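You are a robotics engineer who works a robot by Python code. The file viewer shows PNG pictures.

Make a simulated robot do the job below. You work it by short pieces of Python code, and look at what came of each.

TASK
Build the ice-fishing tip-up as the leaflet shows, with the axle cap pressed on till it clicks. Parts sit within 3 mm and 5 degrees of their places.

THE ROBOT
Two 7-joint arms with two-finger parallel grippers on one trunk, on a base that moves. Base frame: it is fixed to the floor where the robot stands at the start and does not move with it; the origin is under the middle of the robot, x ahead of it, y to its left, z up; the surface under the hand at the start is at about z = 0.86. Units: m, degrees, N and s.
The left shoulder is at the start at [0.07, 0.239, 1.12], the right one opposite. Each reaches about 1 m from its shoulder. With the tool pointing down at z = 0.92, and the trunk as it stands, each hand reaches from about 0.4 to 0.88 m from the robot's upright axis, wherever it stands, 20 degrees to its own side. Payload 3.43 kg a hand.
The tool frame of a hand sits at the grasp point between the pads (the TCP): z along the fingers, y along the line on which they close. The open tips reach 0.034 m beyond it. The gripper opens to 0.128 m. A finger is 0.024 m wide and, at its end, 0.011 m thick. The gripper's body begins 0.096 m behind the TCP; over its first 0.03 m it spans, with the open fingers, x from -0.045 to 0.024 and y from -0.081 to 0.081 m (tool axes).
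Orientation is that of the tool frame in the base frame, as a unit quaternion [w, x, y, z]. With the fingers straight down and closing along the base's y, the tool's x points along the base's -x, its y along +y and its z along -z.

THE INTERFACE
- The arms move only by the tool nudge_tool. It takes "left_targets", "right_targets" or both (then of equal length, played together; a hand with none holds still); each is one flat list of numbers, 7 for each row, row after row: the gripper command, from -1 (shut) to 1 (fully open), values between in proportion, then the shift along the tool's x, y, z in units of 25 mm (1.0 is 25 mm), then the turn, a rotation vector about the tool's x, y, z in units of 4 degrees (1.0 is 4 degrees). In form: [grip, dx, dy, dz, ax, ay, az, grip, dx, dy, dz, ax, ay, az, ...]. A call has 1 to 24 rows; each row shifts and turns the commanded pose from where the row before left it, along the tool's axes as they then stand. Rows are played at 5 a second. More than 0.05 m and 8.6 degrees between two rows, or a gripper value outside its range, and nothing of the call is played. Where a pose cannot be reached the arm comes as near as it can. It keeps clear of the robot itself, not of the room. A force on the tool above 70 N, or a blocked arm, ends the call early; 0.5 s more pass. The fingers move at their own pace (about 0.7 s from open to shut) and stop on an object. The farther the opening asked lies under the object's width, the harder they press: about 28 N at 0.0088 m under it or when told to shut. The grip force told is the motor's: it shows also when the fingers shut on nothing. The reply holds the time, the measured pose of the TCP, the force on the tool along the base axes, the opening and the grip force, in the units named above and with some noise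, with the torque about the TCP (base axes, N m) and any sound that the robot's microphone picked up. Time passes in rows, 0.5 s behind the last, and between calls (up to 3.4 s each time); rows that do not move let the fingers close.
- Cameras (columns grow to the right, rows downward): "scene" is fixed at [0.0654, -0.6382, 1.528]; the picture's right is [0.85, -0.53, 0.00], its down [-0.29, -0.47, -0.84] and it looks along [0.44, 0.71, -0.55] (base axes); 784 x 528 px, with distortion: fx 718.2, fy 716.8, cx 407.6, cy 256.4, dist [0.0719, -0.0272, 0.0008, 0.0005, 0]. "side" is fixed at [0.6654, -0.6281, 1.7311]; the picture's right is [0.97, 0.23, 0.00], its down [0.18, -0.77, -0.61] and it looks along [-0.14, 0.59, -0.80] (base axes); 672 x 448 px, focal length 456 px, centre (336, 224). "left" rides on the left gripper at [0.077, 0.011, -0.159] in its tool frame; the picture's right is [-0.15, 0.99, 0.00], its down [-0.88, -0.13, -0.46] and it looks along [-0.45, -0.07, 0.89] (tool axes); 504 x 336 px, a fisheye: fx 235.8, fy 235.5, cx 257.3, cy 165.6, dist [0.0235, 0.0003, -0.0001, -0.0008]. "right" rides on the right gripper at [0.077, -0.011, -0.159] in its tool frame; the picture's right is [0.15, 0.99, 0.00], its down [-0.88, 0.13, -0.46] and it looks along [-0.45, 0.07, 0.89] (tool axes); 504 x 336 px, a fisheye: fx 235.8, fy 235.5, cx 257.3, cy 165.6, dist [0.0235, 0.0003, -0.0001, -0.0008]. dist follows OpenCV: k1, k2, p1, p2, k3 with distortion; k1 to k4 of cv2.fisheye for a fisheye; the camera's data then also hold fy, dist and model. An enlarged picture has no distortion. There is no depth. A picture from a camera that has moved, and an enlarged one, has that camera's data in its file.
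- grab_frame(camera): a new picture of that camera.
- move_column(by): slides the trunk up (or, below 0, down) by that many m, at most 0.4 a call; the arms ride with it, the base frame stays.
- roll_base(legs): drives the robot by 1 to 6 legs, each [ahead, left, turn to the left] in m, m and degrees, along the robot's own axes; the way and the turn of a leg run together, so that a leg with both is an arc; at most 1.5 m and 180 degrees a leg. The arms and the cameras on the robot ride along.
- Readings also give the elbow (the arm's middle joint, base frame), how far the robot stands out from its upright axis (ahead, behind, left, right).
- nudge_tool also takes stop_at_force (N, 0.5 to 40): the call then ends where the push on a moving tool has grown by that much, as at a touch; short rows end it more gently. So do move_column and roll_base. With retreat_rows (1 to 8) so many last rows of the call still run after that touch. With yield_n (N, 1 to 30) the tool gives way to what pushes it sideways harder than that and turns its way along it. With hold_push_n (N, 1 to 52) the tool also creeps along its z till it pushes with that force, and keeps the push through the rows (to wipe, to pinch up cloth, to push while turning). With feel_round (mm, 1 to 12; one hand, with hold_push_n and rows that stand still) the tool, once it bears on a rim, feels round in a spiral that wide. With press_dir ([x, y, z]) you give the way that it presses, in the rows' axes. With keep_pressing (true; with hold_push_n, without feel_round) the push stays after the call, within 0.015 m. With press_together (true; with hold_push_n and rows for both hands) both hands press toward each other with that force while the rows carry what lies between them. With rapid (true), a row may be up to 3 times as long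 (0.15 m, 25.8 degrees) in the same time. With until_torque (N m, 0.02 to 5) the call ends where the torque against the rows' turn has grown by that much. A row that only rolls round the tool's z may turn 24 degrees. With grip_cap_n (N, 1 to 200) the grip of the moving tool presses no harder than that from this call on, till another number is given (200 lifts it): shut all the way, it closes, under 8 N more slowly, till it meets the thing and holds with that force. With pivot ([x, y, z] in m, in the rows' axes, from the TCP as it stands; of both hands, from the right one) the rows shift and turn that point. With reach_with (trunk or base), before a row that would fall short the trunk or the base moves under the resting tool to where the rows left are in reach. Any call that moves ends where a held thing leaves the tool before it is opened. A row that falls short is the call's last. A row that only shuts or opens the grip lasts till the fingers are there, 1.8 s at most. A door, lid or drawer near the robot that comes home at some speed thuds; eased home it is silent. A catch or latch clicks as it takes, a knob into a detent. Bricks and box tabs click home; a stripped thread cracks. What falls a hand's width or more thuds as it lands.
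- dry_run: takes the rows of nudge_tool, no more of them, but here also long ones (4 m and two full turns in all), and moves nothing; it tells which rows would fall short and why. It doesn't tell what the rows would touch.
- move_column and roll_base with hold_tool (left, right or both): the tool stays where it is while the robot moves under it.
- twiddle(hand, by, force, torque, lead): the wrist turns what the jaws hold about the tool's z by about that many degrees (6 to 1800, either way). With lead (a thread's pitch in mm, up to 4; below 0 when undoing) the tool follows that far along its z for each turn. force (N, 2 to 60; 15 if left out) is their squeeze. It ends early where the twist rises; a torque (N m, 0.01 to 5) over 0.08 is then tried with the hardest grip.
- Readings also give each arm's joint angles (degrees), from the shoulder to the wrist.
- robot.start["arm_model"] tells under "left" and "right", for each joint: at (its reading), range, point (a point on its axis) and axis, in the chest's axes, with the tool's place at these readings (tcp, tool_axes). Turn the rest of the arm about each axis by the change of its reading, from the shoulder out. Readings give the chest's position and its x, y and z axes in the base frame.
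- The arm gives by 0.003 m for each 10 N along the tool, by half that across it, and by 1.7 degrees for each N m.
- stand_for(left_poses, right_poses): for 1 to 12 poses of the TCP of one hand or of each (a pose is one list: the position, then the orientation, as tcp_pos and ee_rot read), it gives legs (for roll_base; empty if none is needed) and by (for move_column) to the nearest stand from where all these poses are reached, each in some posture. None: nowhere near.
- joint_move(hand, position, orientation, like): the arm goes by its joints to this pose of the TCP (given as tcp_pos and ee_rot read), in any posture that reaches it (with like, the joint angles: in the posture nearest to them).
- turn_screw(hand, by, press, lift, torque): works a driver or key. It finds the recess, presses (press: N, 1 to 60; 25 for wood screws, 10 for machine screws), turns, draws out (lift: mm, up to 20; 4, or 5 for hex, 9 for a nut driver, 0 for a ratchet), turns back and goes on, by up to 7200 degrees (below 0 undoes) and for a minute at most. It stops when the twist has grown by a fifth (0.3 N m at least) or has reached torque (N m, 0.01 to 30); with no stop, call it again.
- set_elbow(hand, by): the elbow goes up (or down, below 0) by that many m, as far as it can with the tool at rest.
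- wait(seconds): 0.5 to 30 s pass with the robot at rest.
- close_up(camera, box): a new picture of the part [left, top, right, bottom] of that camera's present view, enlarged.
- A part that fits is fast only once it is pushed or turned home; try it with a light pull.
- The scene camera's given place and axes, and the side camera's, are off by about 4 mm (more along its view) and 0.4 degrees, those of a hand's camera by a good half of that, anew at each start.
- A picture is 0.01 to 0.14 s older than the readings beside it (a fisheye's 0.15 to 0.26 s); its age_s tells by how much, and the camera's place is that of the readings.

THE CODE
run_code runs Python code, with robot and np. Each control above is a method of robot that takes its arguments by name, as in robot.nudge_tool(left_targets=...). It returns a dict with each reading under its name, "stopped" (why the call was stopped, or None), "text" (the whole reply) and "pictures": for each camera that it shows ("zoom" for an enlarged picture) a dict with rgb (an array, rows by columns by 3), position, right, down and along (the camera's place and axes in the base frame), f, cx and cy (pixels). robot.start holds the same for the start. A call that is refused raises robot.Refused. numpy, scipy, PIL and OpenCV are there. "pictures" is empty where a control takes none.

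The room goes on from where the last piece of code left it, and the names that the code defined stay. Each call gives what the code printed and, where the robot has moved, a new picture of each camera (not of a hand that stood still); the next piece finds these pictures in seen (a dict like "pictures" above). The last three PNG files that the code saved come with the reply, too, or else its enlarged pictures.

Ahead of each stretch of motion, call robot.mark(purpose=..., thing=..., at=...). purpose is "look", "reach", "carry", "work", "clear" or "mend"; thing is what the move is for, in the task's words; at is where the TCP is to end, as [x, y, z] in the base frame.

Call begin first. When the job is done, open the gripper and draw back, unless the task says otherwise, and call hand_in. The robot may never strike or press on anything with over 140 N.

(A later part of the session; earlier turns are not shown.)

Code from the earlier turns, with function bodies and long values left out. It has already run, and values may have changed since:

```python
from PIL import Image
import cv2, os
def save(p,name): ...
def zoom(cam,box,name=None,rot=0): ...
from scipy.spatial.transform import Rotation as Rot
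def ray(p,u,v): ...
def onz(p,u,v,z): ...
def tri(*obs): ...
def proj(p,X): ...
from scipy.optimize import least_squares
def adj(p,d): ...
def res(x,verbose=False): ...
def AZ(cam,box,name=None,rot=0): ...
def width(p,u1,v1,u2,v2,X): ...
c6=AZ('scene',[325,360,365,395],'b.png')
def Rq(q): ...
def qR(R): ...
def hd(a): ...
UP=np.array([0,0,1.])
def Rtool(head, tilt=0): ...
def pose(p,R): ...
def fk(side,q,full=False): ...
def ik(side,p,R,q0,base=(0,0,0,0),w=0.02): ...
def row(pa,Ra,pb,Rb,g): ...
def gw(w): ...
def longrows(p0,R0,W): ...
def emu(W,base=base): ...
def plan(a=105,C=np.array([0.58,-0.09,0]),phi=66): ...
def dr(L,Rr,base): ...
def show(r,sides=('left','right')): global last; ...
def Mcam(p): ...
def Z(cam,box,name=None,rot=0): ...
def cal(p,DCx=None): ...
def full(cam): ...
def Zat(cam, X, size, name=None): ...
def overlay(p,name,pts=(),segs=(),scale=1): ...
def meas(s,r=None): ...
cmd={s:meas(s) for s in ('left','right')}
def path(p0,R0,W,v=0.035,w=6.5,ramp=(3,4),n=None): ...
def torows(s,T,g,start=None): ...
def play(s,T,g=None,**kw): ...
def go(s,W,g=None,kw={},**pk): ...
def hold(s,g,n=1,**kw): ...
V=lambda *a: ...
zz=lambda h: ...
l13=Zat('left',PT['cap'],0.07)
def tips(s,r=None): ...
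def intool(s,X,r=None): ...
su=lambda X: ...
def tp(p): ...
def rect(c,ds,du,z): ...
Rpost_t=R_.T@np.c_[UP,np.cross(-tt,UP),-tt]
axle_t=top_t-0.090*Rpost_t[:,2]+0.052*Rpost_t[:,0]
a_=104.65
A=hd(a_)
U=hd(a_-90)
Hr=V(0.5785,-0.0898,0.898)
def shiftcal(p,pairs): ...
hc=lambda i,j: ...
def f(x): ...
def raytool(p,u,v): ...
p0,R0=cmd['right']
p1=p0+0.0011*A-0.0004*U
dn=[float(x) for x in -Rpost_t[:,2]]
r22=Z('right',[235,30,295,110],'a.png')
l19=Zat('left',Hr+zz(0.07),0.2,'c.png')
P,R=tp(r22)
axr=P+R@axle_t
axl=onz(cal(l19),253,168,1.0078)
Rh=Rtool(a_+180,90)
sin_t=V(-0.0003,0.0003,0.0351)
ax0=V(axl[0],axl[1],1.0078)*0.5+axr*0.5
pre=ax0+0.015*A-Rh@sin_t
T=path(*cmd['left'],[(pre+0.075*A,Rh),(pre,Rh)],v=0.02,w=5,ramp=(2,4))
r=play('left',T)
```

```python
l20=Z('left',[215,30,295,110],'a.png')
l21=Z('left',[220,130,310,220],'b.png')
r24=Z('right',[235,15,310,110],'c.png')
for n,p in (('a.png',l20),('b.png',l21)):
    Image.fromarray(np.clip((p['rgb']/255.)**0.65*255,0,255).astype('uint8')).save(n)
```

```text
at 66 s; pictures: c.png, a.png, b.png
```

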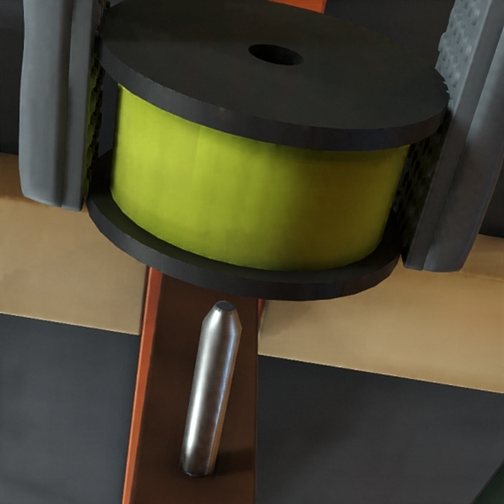

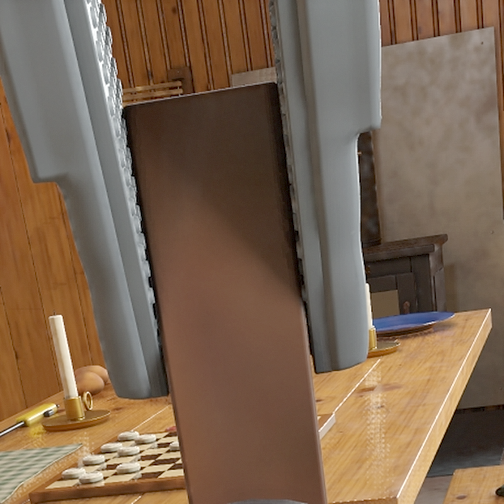

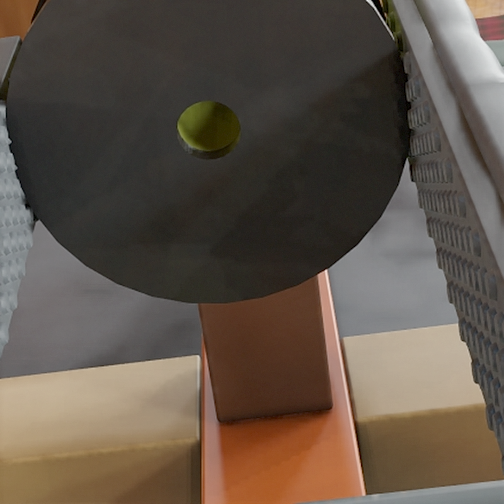

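```python
def sup(X): return np.array([X@A,X@U,X[2]])*1000
def fitpost(ptop,top,pfoot,foot,L=0.200):
    def f(x):
        F=x[:3];up=UP+x[3]*U;r=[]
        for p,uv,h in ((ptop,top,L),(pfoot,foot,0)):
            r+=list(proj(cal(p),F+h*up+0.0137*U)[0]-uv[0])+list(proj(cal(p),F+h*up-0.0137*U)[0]-uv[1])
        return np.array(r)
    s=least_squares(f,np.r_[Hr+0.014*A,0],x_scale=0.001);print('foot',s.x,s.fun.round(1))
    return s.x[:3]+0.110*(UP+s.x[3]*U)+0.038*A
def ontoolz(p,u,v,z):
    P,R=tp(p);o,d=ray(cal(p),u,v);o=R.T@(o-P);d=R.T@d;return o+d*(z-o[2])/d[2]
axl=fitpost(l20,[(123,106),(277,82)],l21,[(218,422),(333,409)])
so_t=ontoolz(l21,209,130,0.0081);P,R=tp(l21);so=P+R@so_t;si=so+0.027*R[:,2]
print('spool tool',so_t,'axle tip',axl,'outer - tip',sup(so-axl),'inner - tip',sup(si-axl),'axis',sup(R[:,2]))
# right camera: put the axle tip on its ray at its known place, then find the outer hole at the s just found
q=cal(r24);P2,R2=tp(r24);tipR=P2+R2@axle_t;o,d=ray(q,223,306);tipR=o+d*((tipR-o)@d)
o,d=ray(q,275,55);k=((so-axl)@A-(o-tipR)@A)/(d@A);print('right cam, at that s',sup(o+d*k-tipR))
k=((so-axl)[2]-(o-tipR)[2])/d[2];print('right cam, at that z',sup(o+d*k-tipR))
print('kinematic',sup(P+R@so_t-(P2+R2@axle_t)))
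```

```text
foot [ 0.5741 -0.0767  0.8964 -0.0019] [ 0.5  0.5 -0.5 -0.7  0.6  0.3 -0.6 -0.2]
spool tool [0.0012 0.0012 0.0081] axle tip [ 0.5643 -0.04    1.0064] outer - tip [43.6312  0.7634  1.7288] inner - tip [16.6326  0.5915  1.8529] axis [-999.9508   -6.3674    4.5984]
right cam, at that s [43.6312  1.0633  1.6153]
right cam, at that z [43.6633  1.0557  1.7288]
kinematic [45.5985 -1.2577  1.8343]
at 66 s; pictures: none, as the robot has not moved
```

```python
p0,R0=cmd['left']
R1=Rot.from_euler('z',0.3,degrees=True).as_matrix()@R0
k1=p0+R0@sin_t-0.0008*U-zz(0.0018)
r=go('left',[(k1-0.006*A-R1@sin_t,R1),(k1-0.0135*A-R1@sin_t,R1)],v=0.005,ramp=(1,2))
def spoolpics():
    global l20,l21,r24
    l20=Z('left',[215,30,295,110]);l21=Z('left',[220,130,310,220]);r24=Z('right',[235,15,310,110],'c.png')
    for n,p in (('a.png',l20),('b.png',l21)):
        Image.fromarray(np.clip((p['rgb']/255.)**0.65*255,0,255).astype('uint8')).save(n)
spoolpics()
```

```text
stopped: None
left p [ 0.5539 -0.0039  1.0055] z [ 0.2549 -0.9669  0.0066] x [0.0021 0.0073 1.    ] w 0.056 gf 27.8 F [-0.3, 0.5, 0.0] T [0.02, -0.01, 0.04] q [58.7, 37.4, -64.4, 108.3, -43.6, 29.5, -65.2] el [0.2488, 0.4468, 0.9453]
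   err mm [-1.389   1.1485 -0.0551] deg [-0.42  0.12 -0.18] rows 5
    ["left joints allow a turn about the tool's z of: [130.0, -330.0]"]
at 68 s; pictures: scene, left, side, c.png, a.png, b.png
```

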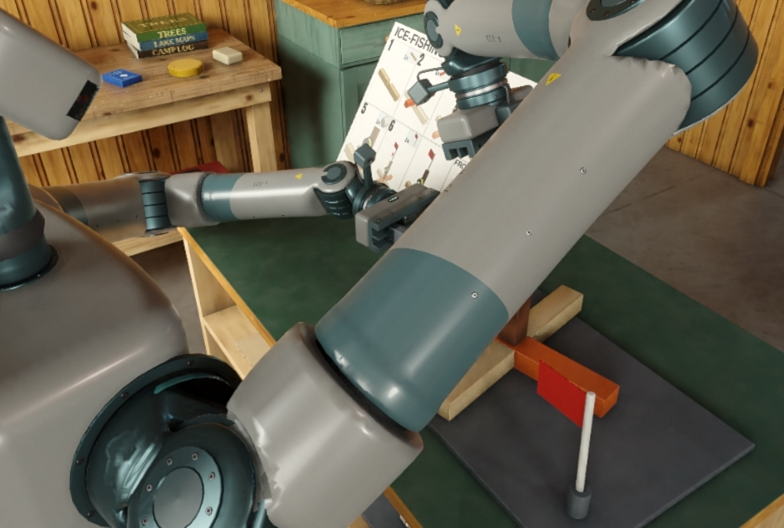

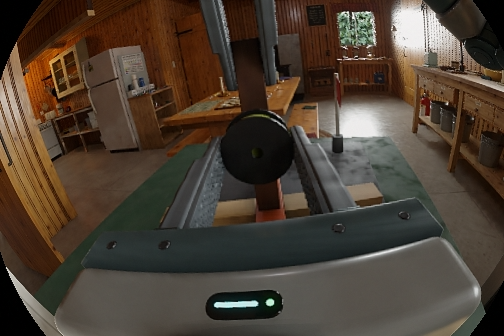

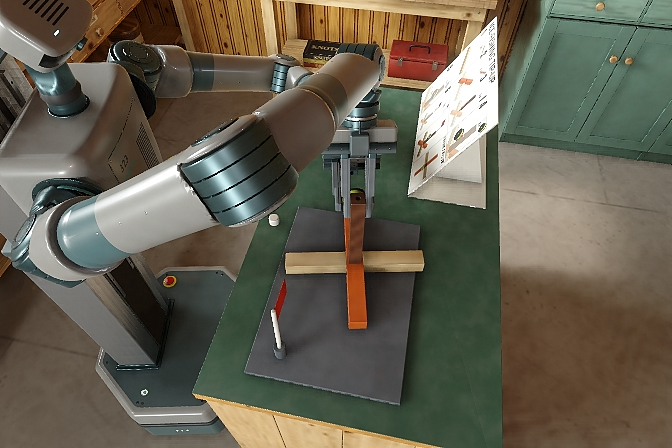

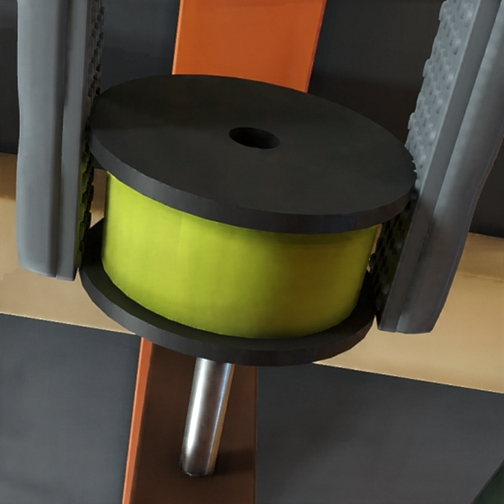

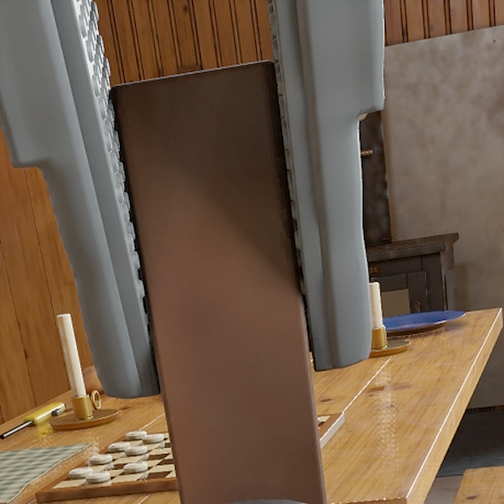

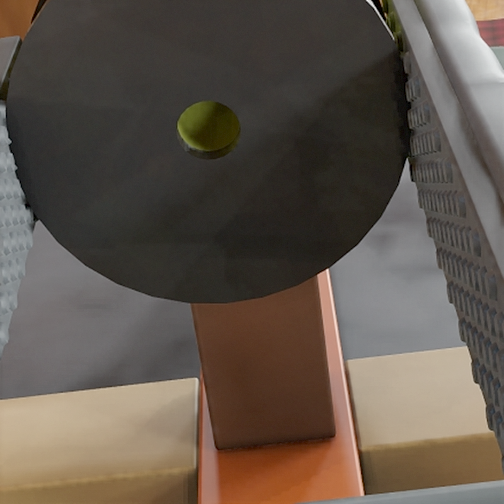

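```python
axl=fitpost(l20,[(110,87),(274,60)],l21,[(216,450),(336,436)])
so_t=ontoolz(l21,209,130,0.0081);P,R=tp(l21);so=P+R@so_t;si=so+0.027*R[:,2]
print('spool tool',so_t,'axle tip',axl,'outer - tip',sup(so-axl),'inner - tip',sup(si-axl),'axis',sup(R[:,2]))
q=cal(r24);P2,R2=tp(r24);tipR=P2+R2@axle_t;o,d=ray(q,221,305);tipR=o+d*((tipR-o)@d)
o,d=ray(q,254,138);k=((so-axl)@A-(o-tipR)@A)/(d@A);print('right cam, at that s',sup(o+d*k-tipR))
```

```text
foot [ 0.5741 -0.0782  0.897  -0.002 ] [ 0.8 -0.  -0.8 -0.2  0.5 -0.3 -0.5  0.6]
spool tool [0.0012 0.0012 0.0081] axle tip [ 0.5643 -0.0415  1.007 ] outer - tip [30.2377 -0.3829 -0.7037] inner - tip [ 3.238  -0.2506 -0.5362] axis [-999.9868    4.8982    6.207 ]
right cam, at that s [30.2377  0.6293 -0.4341]
at 68 s; pictures: none, as the robot has not moved
```

```python
p0,R0=cmd['left']
robot.mark(purpose='carry',thing='spool',at=list(p0-0.041*A))
r=go('left',[(p0-0.0425*A+zz(0.0006),R0)],v=0.0035,ramp=(1,2),kw=dict(stop_at_force=5));show(r,('right',))
r25=Z('right',[225,40,305,130],'a.png')
l22=Z('left',[205,95,310,200],'b.png')
```

```text
stopped: None
left p [ 0.5656 -0.0439  1.0049] z [ 0.2569 -0.9664  0.0063] x [0.0041 0.0076 1.    ] w 0.056 gf 27.6 F [-1.0, 3.7, -0.6] T [0.11, 0.02, -0.02] q [61.2, 33.1, -67.9, 107.3, -46.7, 25.4, -62.4] el [0.2757, 0.426, 0.953]
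   err mm [-0.4378  2.2668 -1.2551] deg [-0.43  0.23 -0.07] rows 14
    ["left joints allow a turn about the tool's z of: [130.0, -330.0]"]
stopped: None
right p [ 0.5755 -0.0787  1.0827] z [ 0.1063 -0.3935 -0.9131] x [-0.2298  0.8838 -0.4076] w 0.0276 gf 28.3 F [-0.8, -0.2, 15.8] T [-0.05, 0.15, 0.01] q [128.1, 14.6, -115.7, 95.9, -62.6, 97.1, -21.3] el [0.4768, -0.3134, 1.3724]
at 71 s; pictures: scene, left, side, a.png, b.png
```

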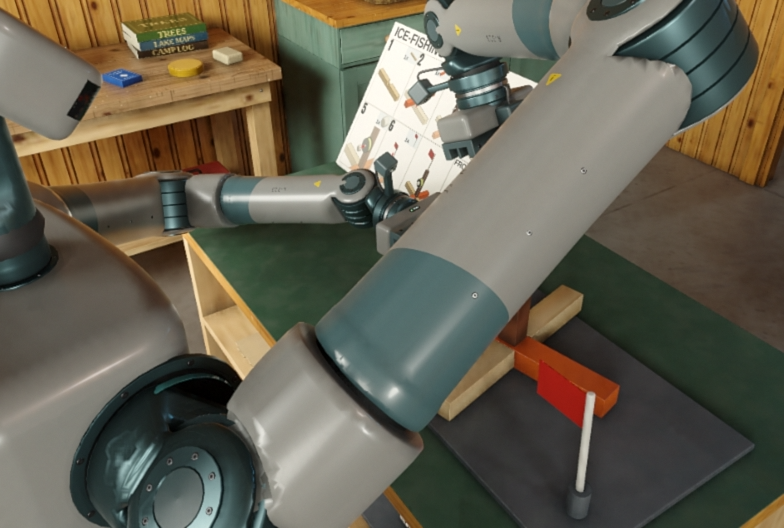

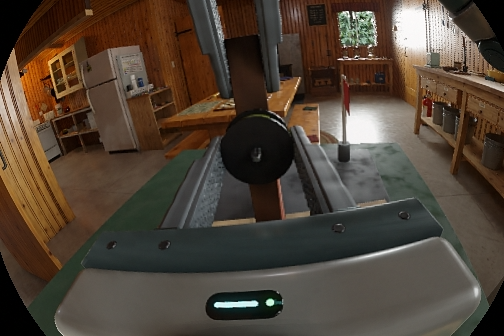

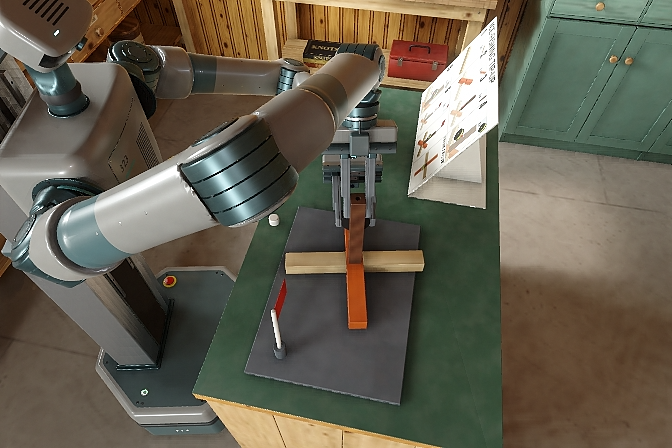

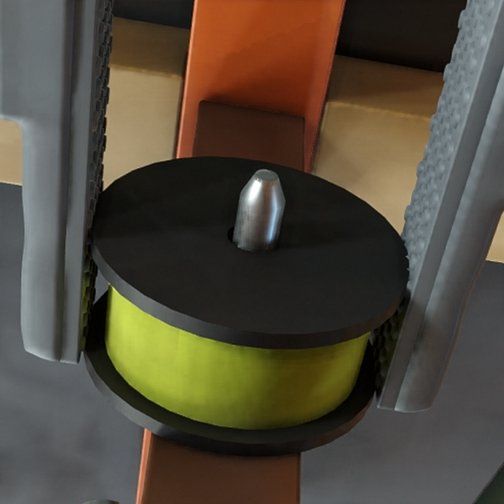

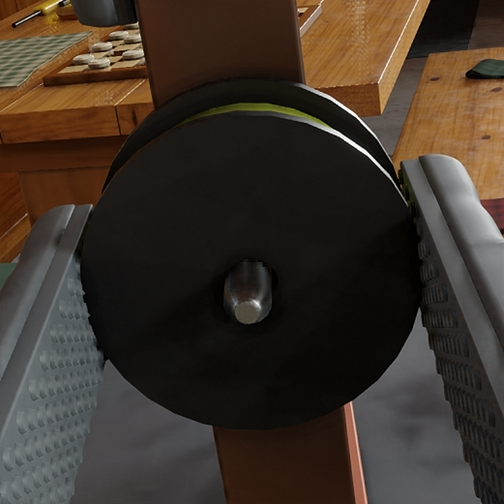

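```python
from scipy.spatial import cKDTree
aligned=meas('left')
def boxpts(x,y,z,st=0.008):
    g=[np.linspace(a,b,max(2,int((b-a)/st)+1)) for a,b in (x,y,z)];return np.array(np.meshgrid(*g)).reshape(3,-1).T
def handpts(side,w):
    sg=1 if side=='left' else -1
    P=[boxpts((-.012,.012),(w/2,w/2+.018),(-.096,.034)),boxpts((-.012,.012),(-w/2-.018,-w/2),(-.096,.034)),boxpts((-.045,.024),(-.081,.081),(-.126,-.096)),boxpts((-.05,.03),(-.075,.075),(-.16,-.126)),boxpts((.06,.11),(sg*.011-.025,sg*.011+.025),(-.205,-.155))]
    S=boxpts((-.075,.075),(-.075,.075),(-.31,-.16));P.append(S[(np.linalg.norm(S-[0,0,-.236],axis=1)<.075)|((np.hypot(S[:,0],S[:,1])<.05)&(S[:,2]>-.236))])
    return np.vstack(P)
def clearance(side,T,w,other,wo,opose):
    tr=cKDTree(handpts(other,wo)@opose[1].T+opose[0]);H=handpts(side,w)
    return np.array([tr.query(H@R.T+p)[0].min() for p,R in T])
capL=V(0.3628,-0.007,0);Rc=Rtool(a_+180)
W=[(aligned[0]+0.075*A,cmd['left'][1]),(Hr*[1,1,0]+0.165*A-0.11*U+zz(1.0),Rtool(a_+180,62)),(capL+zz(0.99),Rtool(a_+180,8)),(capL+zz(0.935),Rc)]
T=path(*aligned,W,v=0.025,w=6,ramp=(2,4))
print(len(T),(clearance('left',T,0.075,'right',0.028,meas('right'))*1000).round())
for p,R in T: print(sup(p-Hr*[1,1,0]).round(),np.degrees(np.arccos(-R[2,2])).round())
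print(robot.dry_run(left_targets=sum(torows('left',T+[(capL+zz(0.895),Rc)],0.1,start=aligned),[]))['text'])
```

```text
21 [32. 42. 62. 81. 98. 97. 88. 81. 77. 77. 82. 77. 65. 60. 63. 70. 59. 49. 47. 44. 44.]
[  54.   -1. 1005.] 90.0
[  72.   -3. 1005.] 90.0
[  96.   -8. 1005.] 88.0
[ 117.  -20. 1004.] 85.0
[ 134.  -37. 1003.] 81.0
[ 145.  -59. 1002.] 75.0
[ 151.  -78. 1001.] 69.0
[ 155.  -95. 1000.] 63.0
[ 156. -109.  999.] 58.0
[ 156. -121.  998.] 52.0
[ 155. -132.  997.] 46.0
[ 152. -141.  996.] 40.0
[ 149. -150.  995.] 34.0
[ 146. -158.  993.] 28.0
[ 143. -166.  989.] 23.0
[ 140. -173.  983.] 17.0
[ 138. -180.  974.] 11.0
[ 136. -185.  961.] 6.0
[ 135. -187.  947.] 2.0
[ 135. -188.  938.] 0.0
[ 135. -188.  935.] 0.0
every row is in reach
at 71 s; pictures: scene, side
```

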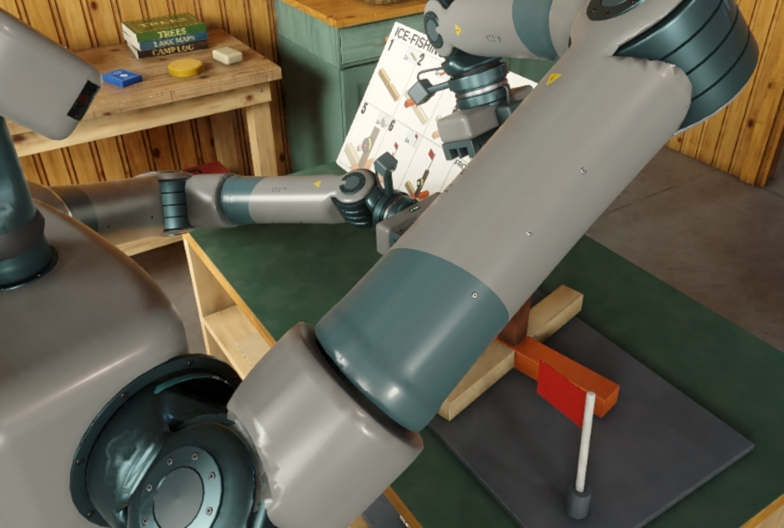

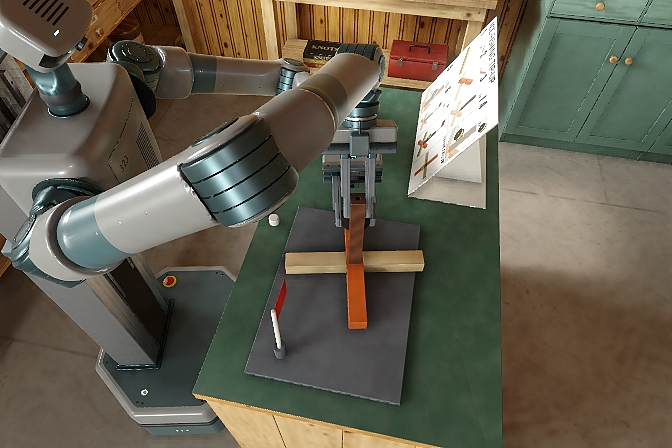

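```python
robot.mark(purpose='clear',thing='spool',at=list(aligned[0]+0.06*A))
r=hold('left',gw(0.082))
cmd['left']=(V(0.5655,-0.0445,1.005),Rq(r['left_ee_rot']))
W=[(aligned[0]+0.09*A,cmd['left'][1]),(Hr*[1,1,0]+0.165*A-0.11*U+zz(1.0),Rtool(a_+180,62)),(capL+zz(0.99),Rtool(a_+180,8)),(capL+zz(0.938),Rc)]
T=path(*cmd['left'],W,v=0.025,w=6,ramp=(3,5))
robot.mark(purpose='reach',thing='axle cap',at=list(capL+zz(0.895)))
r=play('left',T,[gw(0.082)]*8+[gw(0.05)]*(len(T)-8));show(r,('right',))
l23=Zat('left',capL+zz(0.877),0.07,'a.png')
r26=Z('right',[225,40,305,130],'b.png')
c21=Zat('scene',capL+zz(0.895),0.12);overlay(c21,'c.png',tips('left'))
```

```text
stopped: None
left p [ 0.5653 -0.046   1.0053] z [ 0.253  -0.9675  0.0046] x [0.0023 0.0053 1.    ] w 0.0822 gf 0.0 F [-0.5, -0.3, 0.9] T [-0.01, 0.02, 0.02] q [61.4, 33.0, -68.1, 107.3, -46.7, 25.2, -62.2] el [0.2745, 0.4249, 0.9512]
   err mm [-0.7378  0.1668 -0.8551] deg [-0.31  0.13 -0.29] rows 1
    ["left joints allow a turn about the tool's z of: [130.0, -330.0]"]
stopped: None
left p [ 0.3632 -0.0093  0.9386] z [-0.0024 -0.0032 -1.    ] x [ 0.2553 -0.9669  0.0024] w 0.0503 gf 0.1 F [-0.2, 1.1, 0.2] T [-0.01, -0.03, -0.02] q [117.4, 13.2, -107.1, 130.7, -75.1, 65.4, 20.2] el [0.3543, 0.2999, 1.3075]
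   err mm [ 0.4 -2.3  0.6] deg [-0.18  0.14  0.14] rows 22
    ["left joints allow a turn about the tool's z of: [190.0, -220.0]"]
stopped: None
right p [ 0.5756 -0.0791  1.0827] z [ 0.106  -0.391  -0.9143] x [-0.23    0.8849 -0.4051] w 0.0276 gf 27.8 F [-1.6, 1.7, 14.5] T [-0.06, 0.16, 0.03] q [128.1, 14.6, -115.6, 95.8, -62.6, 97.0, -21.3] el [0.4779, -0.3121, 1.3699]
at 76 s; pictures: scene, left, side, a.png, b.png, c.png
```

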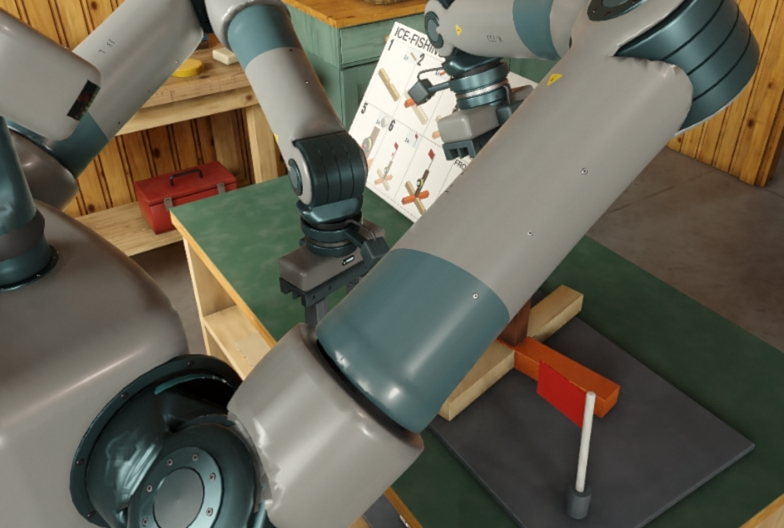

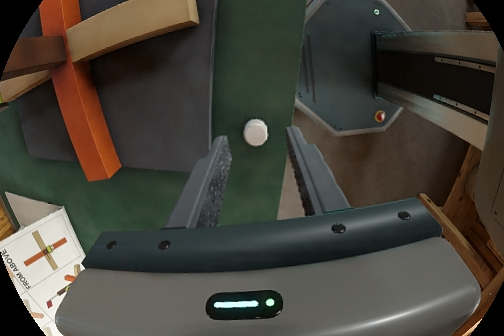

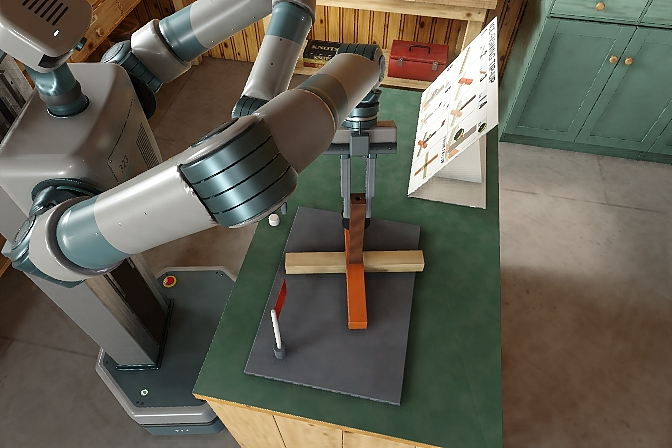

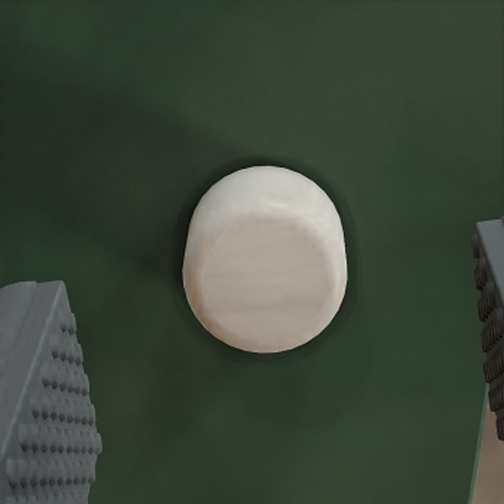

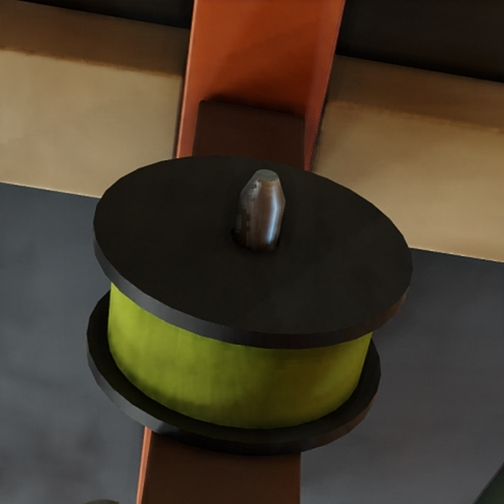

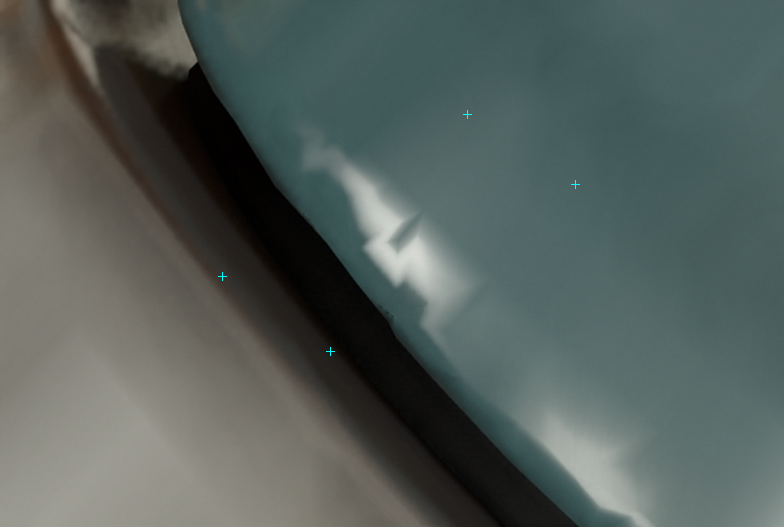

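```python
def contour(p,seed,th=None):
    g=p['rgb'][...,0].astype(float);th=th or 0.55*g[seed[1],seed[0]]
    n,lab=cv2.connectedComponents((g>th).astype('uint8'));m=(lab==lab[seed[1],seed[0]]).astype('uint8')
    c=max(cv2.findContours(m,cv2.RETR_EXTERNAL,cv2.CHAIN_APPROX_NONE)[0],key=len)[:,0].astype(float);return c+0.5
def cappts(base,ax,Rr,H,rr):
    e1=np.cross(ax,[0.3,0.5,0.1]);e1/=np.linalg.norm(e1);e2=np.cross(ax,e1);th=np.linspace(0,2*np.pi,72,endpoint=False);P=[]
    for ph in np.linspace(0,np.pi/2,5):
        r_=Rr-rr+rr*np.cos(ph)
        for h in (rr-rr*np.sin(ph),H-rr+rr*np.sin(ph)): P.append(base+h*ax+r_*(np.outer(np.cos(th),e1)+np.outer(np.sin(th),e2)))
    return np.vstack(P)
dirs=np.array([[np.cos(a),np.sin(a)] for a in np.linspace(0,2*np.pi,24,endpoint=False)])
def supp(c): return (c@dirs.T).max(0)
views=[(cal(l23),supp(contour(l23,(265,280)))+.5),(cal(l13),supp(contour(l13,(250,275)))+.5),(c6,supp(contour(c6,(360,200),70))+.5)]
def f2(x):
    r=[]
    for i,(q,S) in enumerate(views):
        r+=list(supp(proj(q,cappts(V(x[3+2*i],x[4+2*i],0.8595),UP,x[0],x[1],x[2])))-S)
    return np.array(r)
s=least_squares(f2,[0.012,0.02,0.002]+[0.363,-0.007]*3,x_scale=0.001);print(s.x,np.abs(s.fun).max());capdim=s.x[:3]
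print(tp(l23)[0])
```

```text
[ 0.0119  0.0188  0.0022  0.3614 -0.0051  0.363  -0.0063  0.364  -0.0085] 13.91742748360923
[ 0.3611 -0.0073  0.9374]
at 76 s; pictures: none, as the robot has not moved
```

```python
pnow=(meas('left')[0]+tp(l23)[0])/2
cmd['left']=(pnow,cmd['left'][1])
cg=V(pnow[0]+0.0003,pnow[1]+0.0022,0.8965)
robot.mark(purpose='reach',thing='axle cap',at=list(cg))
r=go('left',[(cg+zz(0.02),Rc),(cg,Rc)],v=0.008,ramp=(1,3))
l24=Z('left',[220,110,300,190],'a.png')
print(ontoolz(l24,252,252,0.018),tp(l24)[0])
```

```text
stopped: None
left p [ 0.3635 -0.0074  0.8974] z [-0.0024 -0.0032 -1.    ] x [ 0.2553 -0.9669  0.0024] w 0.0503 gf 0.2 F [0.0, 0.2, 0.2] T [-0.02, 0.02, 0.02] q [113.3, 12.0, -110.7, 131.3, -81.9, 63.6, 23.1] el [0.3722, 0.2989, 1.2778]
   err mm [ 1.0499 -1.2753  0.9   ] deg [-0.18  0.14  0.14] rows 8
    ["left joints allow a turn about the tool's z of: [190.0, -190.0]"]
[-0.0001  0.0031  0.018 ] [ 0.3643 -0.0066  0.8968]
at 78 s; pictures: scene, left, side, a.png
```

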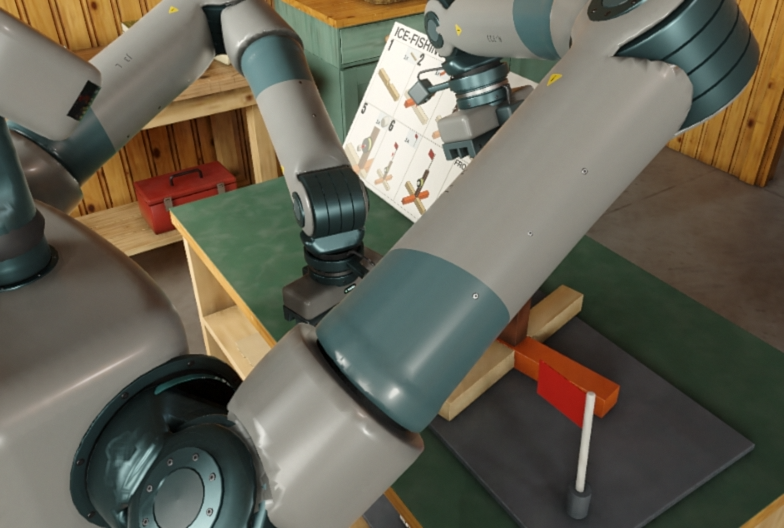

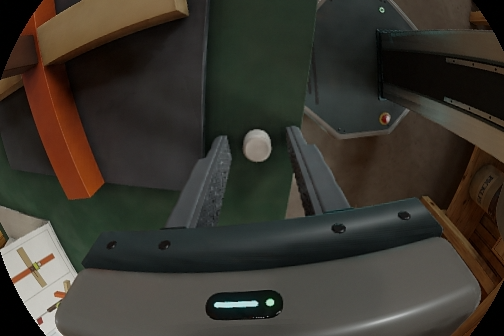

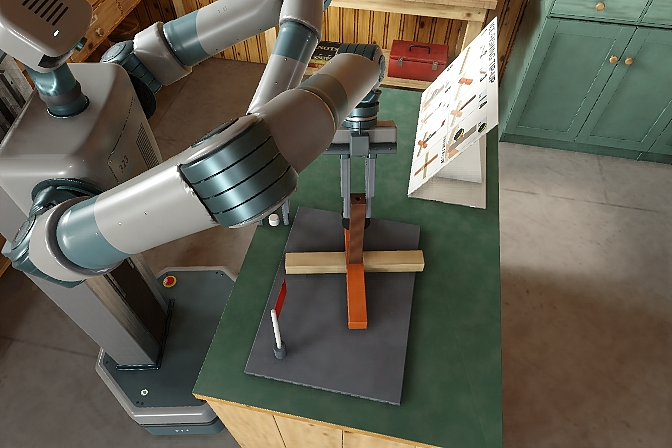

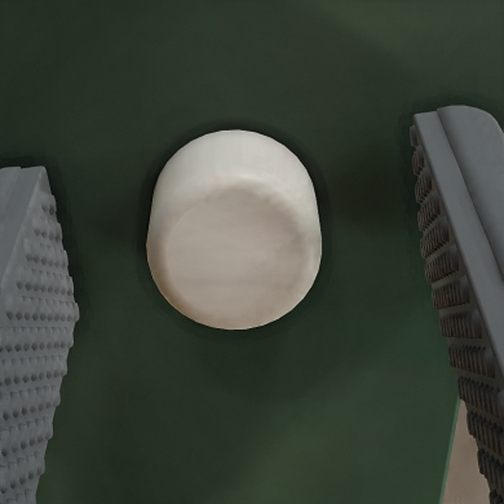

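```python
r=hold('left',-1)
cap_g=meas('left')
l25=Z('left',[220,110,300,190],'a.png')
def fitcap(p,seed,zmouth,th=None,c=None):
    P,R=tp(p);q=cal(p);S=supp(contour(p,seed,th) if c is None else c)+.5
    s=least_squares(lambda x:supp(proj(q,cappts(P+R@V(x[0],x[1],zmouth),-R[:,2],0.0119,x[2],0.0022)))-S,[0,0,0.019],x_scale=0.001,loss='soft_l1');print(s.x,s.fun.round(0));return s.x
x=fitcap(l24,(235,255),0.0375)
s23=Zat('side',capL+zz(0.875),0.08,'b.png')
```

```text
stopped: None
left p [ 0.3638 -0.0076  0.8974] z [-0.0012 -0.0016 -1.    ] x [ 0.2553 -0.9669  0.0012] w 0.0229 gf 27.8 F [0.0, -0.6, 0.1] T [-0.01, -0.02, 0.02] q [113.4, 12.1, -110.7, 131.2, -81.9, 63.7, 23.1] el [0.3722, 0.2989, 1.2778]
   err mm [ 1.3499 -1.4753  0.9   ] deg [-0.09  0.07  0.14] rows 1
    ["left joints allow a turn about the tool's z of: [190.0, -190.0]"]
[-0.0005  0.0007  0.0192] [ 0. -0. -0.  1. -0. -0. -0. -0. -0. -0. -0.  0.  0.  1. -0. -0. -0. -0.  1.  0.  0. -0. -0.  0.]
at 79 s; pictures: scene, left, side, a.png, b.png
```

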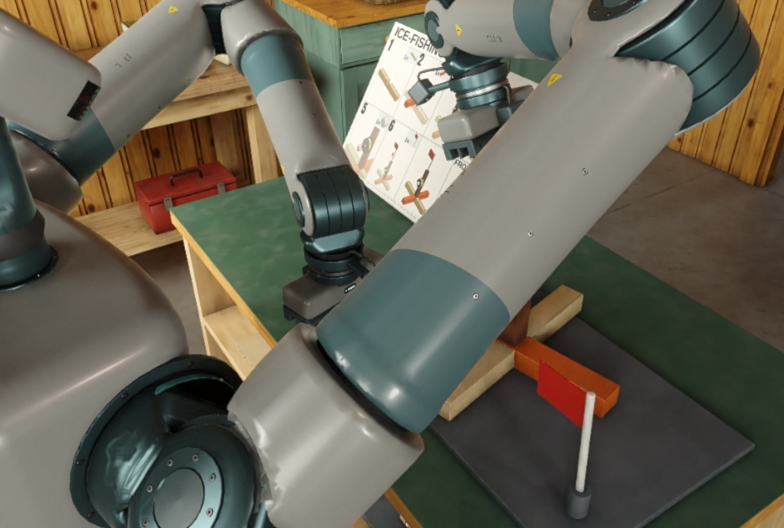

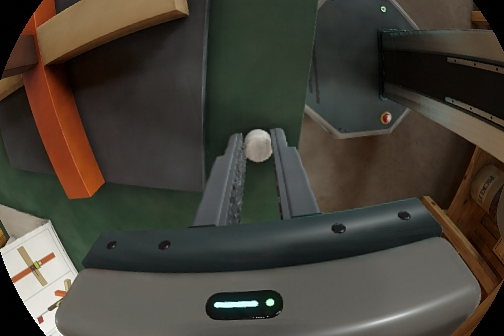

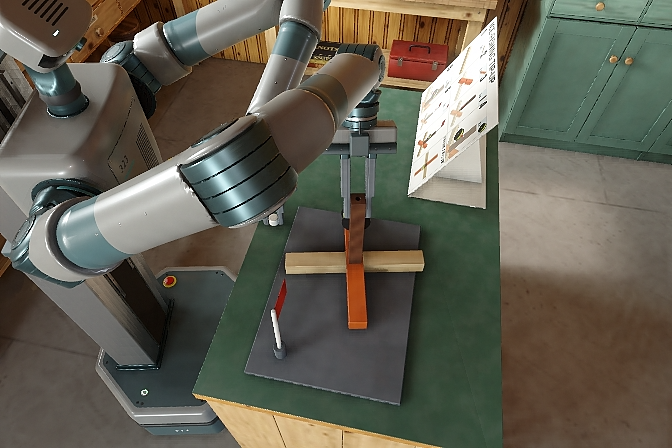

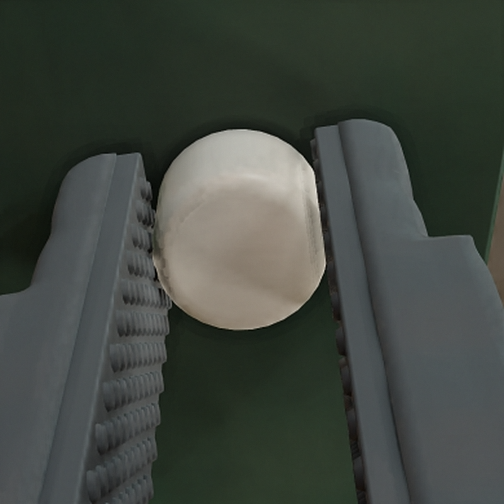

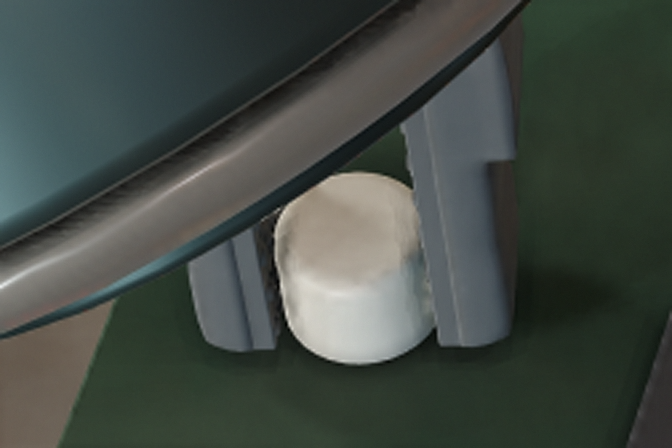

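```python
x=fitcap(l25,(240,255),0.0375)
cap_t=V(x[0],x[1],0.0375)
axb=V(0.5654,-0.045,1.0051)+aligned[1]@V(0.0012,0.0012,0.0351);axt=axb+0.038*A;print(axb,axt)
cmd['left']=(V(0.3638,-0.0073,0.8972),meas('left')[1])
pre=axt+0.010*A-Rh@cap_t
W=[(cmd['left'][0]+zz(0.09),Rtool(a_+180,6)),(Hr*[1,1,0]+0.175*A-0.11*U+zz(1.0),Rtool(a_+180,62)),(pre+0.06*A,Rh),(pre,Rh)]
T=path(*cmd['left'],W,v=0.025,w=6,ramp=(3,5))
print(len(T),(clearance('left',T,0.023,'right',0.028,meas('right'))*1000).round())
robot.mark(purpose='carry',thing='axle cap',at=list(axt-0.010*A-Rh@cap_t))
r=play('left',T);show(r,('right',))
l26=Z('left',[215,30,295,110],'a.png');l27=Z('left',[220,110,310,210],'b.png');r27=Z('right',[235,15,310,110],'c.png')
```

```text
[ 0.0048 -0.0105  0.0733] [-91. -45.  10.  65.  61.  40.  25.  -2. -20. -28. -26. -16.   2. -27.   7.  17.  27.  38.  24.  -1. -25. -47. -66. -78.]
[ 0.5733 -0.0792  1.0065] [ 0.5636 -0.0425  1.0065]
22 [ 52.  51.  51.  56.  68.  63.  61.  65.  77.  84.  81.  83.  90. 101. 113. 126. 115.  98.  83.  73.  66.  64.]
stopped: None
left p [0.5401 0.0016 1.0031] z [ 0.25   -0.9682  0.0022] x [-0.0022  0.0017  1.    ] w 0.0229 gf 28.3 F [-0.4, 0.2, -1.1] T [0.01, 0.01, 0.02] q [60.1, 40.0, -67.5, 110.6, -39.3, 27.7, -69.2] el [0.2374, 0.4593, 0.9594]
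   err mm [-1.3532  0.7625  1.3353] deg [-0.1  -0.13 -0.17] rows 22
    ["left joints allow a turn about the tool's z of: [130.0, -330.0]"]
stopped: None
right p [ 0.5756 -0.0787  1.0827] z [ 0.106  -0.391  -0.9143] x [-0.23    0.8849 -0.4051] w 0.0276 gf 28.1 F [-0.3, 0.9, 15.5] T [-0.08, 0.16, 0.0] q [128.1, 14.6, -115.7, 95.8, -62.6, 97.1, -21.3] el [0.4826, -0.313, 1.37]
at 84 s; pictures: scene, left, side, a.png, b.png, c.png
```

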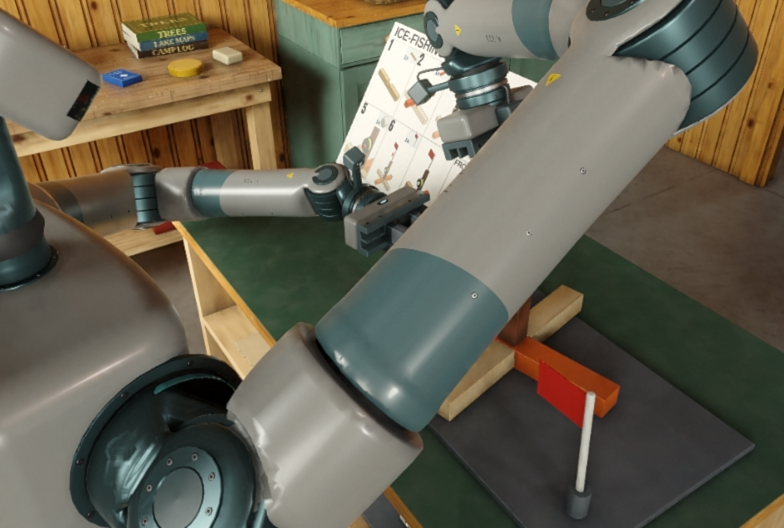

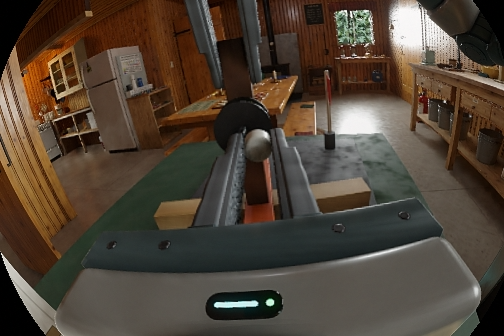

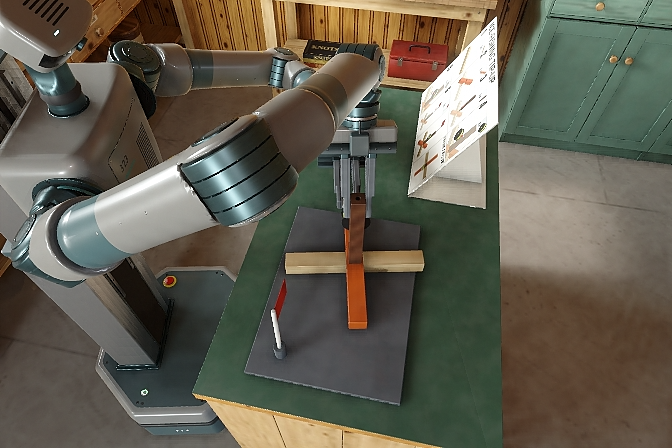

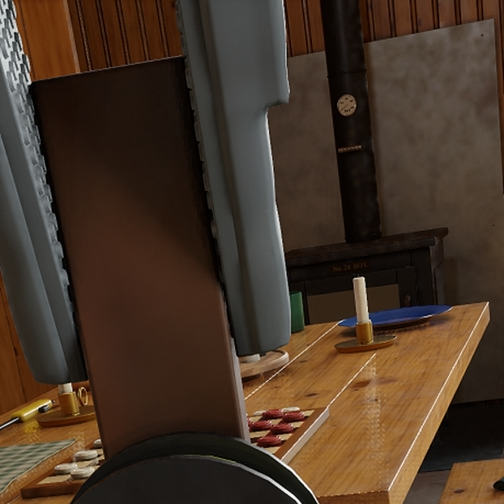

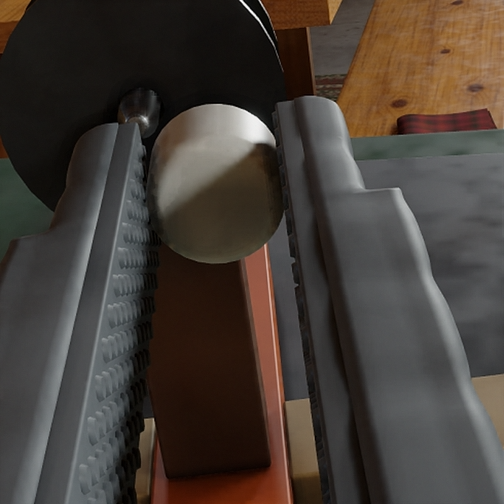

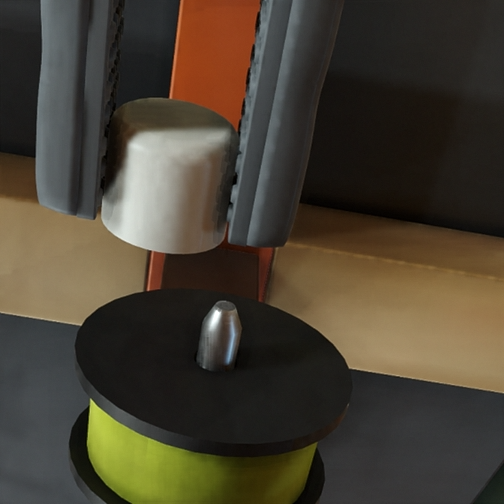

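```python
def capfit2(p,pts,zm=0.0375,H=0.0192):
    # pts: outline points of the cap
    P,R=tp(p);q=cal(p)
    def f(x):
        hull=cv2.convexHull(proj(q,cappts(P+R@V(x[0],x[1],zm),-R[:,2],0.0119,H,0.0022)).astype('float32'))
        return [cv2.pointPolygonTest(hull,(float(u),float(v)),True) for u,v in pts]
    s=least_squares(f,[0.0001,0.0001],x_scale=0.001,diff_step=None,method='trf',jac=lambda x:np.array([(np.array(f(x+e))-f(x-e))/2e-4 for e in np.eye(2)*1e-4]).T);print(s.x,s.fun.round(1));return s.x
x=capfit2(l25,[(238,129),(238,329),(175,155),(303,155),(180,305),(303,305)])
x=capfit2(l27,[(216,104),(216,263),(170,120),(264,120),(170,245),(264,245)])
cap_t=V(x[0],x[1],0.0375)
axl=fitpost(l26,[(29,83),(185,56)],l27,[(166,480),(271,466)])
P,R=tp(l27);cm=P+R@cap_t;print('mouth - tip',sup(cm-axl),'axis',sup(R[:,2]))
def capright(p,pts,s0,tipuv=(222,305)):
    q=cal(p);P2,R2=tp(p);tipR=P2+R2@axle_t;o,d=ray(q,*tipuv);tipR=o+d*((tipR-o)@d)
    def f(x):
        hull=cv2.convexHull(proj(q,cappts(tipR+s0*A+x[0]*U+zz(x[1]),A,0.0119,0.0192,0.0022)).astype('float32'))
        return [cv2.pointPolygonTest(hull,(float(u),float(v)),True) for u,v in pts]
    x0=np.array([sup(cm-axl)[1],sup(cm-axl)[2]])/1000
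    s=least_squares(f,x0,x_scale=0.001,jac=lambda x:np.array([(np.array(f(x+e))-f(x-e))/2e-4 for e in np.eye(2)*1e-4]).T);print('right cam u,z',s.x*1000,s.fun.round(1))
capright(r27,[(166,98),(170,253),(102,215),(226,235),(116,112),(228,122)],(cm-axl)@A,(224,305))
```

```text
[-0.0003  0.0015] [ 1.2 -0.6 -2.2 -0.6  0.8 -1. ]
[-0.0003  0.0016] [ 1.5 -0.6 -1.1 -1.1  0.3  0.4]
foot [ 0.575  -0.0782  0.8956 -0.002 ] [ 0.   0.  -0.1 -0.1  0.8 -0.6 -0.8  0.7]
mouth - tip [ 10.4273 -14.519   -5.1544] axis [-999.8454   -3.4672   -0.2401]
right cam u,z [-13.6404  -4.0503] [ 0.7  3.7 -0.7 -0.5  2.2  3.1]
at 84 s; pictures: none, as the robot has not moved
```

```python
p0,R0=cmd['left'];p1=p0+0.0141*U+zz(0.0046)
robot.mark(purpose='carry',thing='axle cap',at=list(p1-0.02*A))
r=go('left',[(p1,R0),(p1-0.006*A,R0)],v=0.005,ramp=(1,2))
l26=Z('left',[215,30,295,110],'a.png');l27=Z('left',[220,110,310,210],'b.png');r27=Z('right',[235,15,310,110],'c.png')
```

```text
stopped: None
left p [ 0.5563 -0.0005  1.007 ] z [ 0.2508 -0.968   0.0034] x [-0.0034  0.0026  1.    ] w 0.0229 gf 27.6 F [-0.6, 0.1, -0.1] T [0.03, 0.03, 0.01] q [61.0, 38.4, -67.1, 107.8, -39.1, 29.0, -69.0] el [0.2492, 0.4529, 0.9589]
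   err mm [-0.3123  0.9014  0.6353] deg [-0.15 -0.19 -0.12] rows 6
    ["left joints allow a turn about the tool's z of: [130.0, -330.0]"]
at 85 s; pictures: scene, left, side, a.png, b.png, c.png
```

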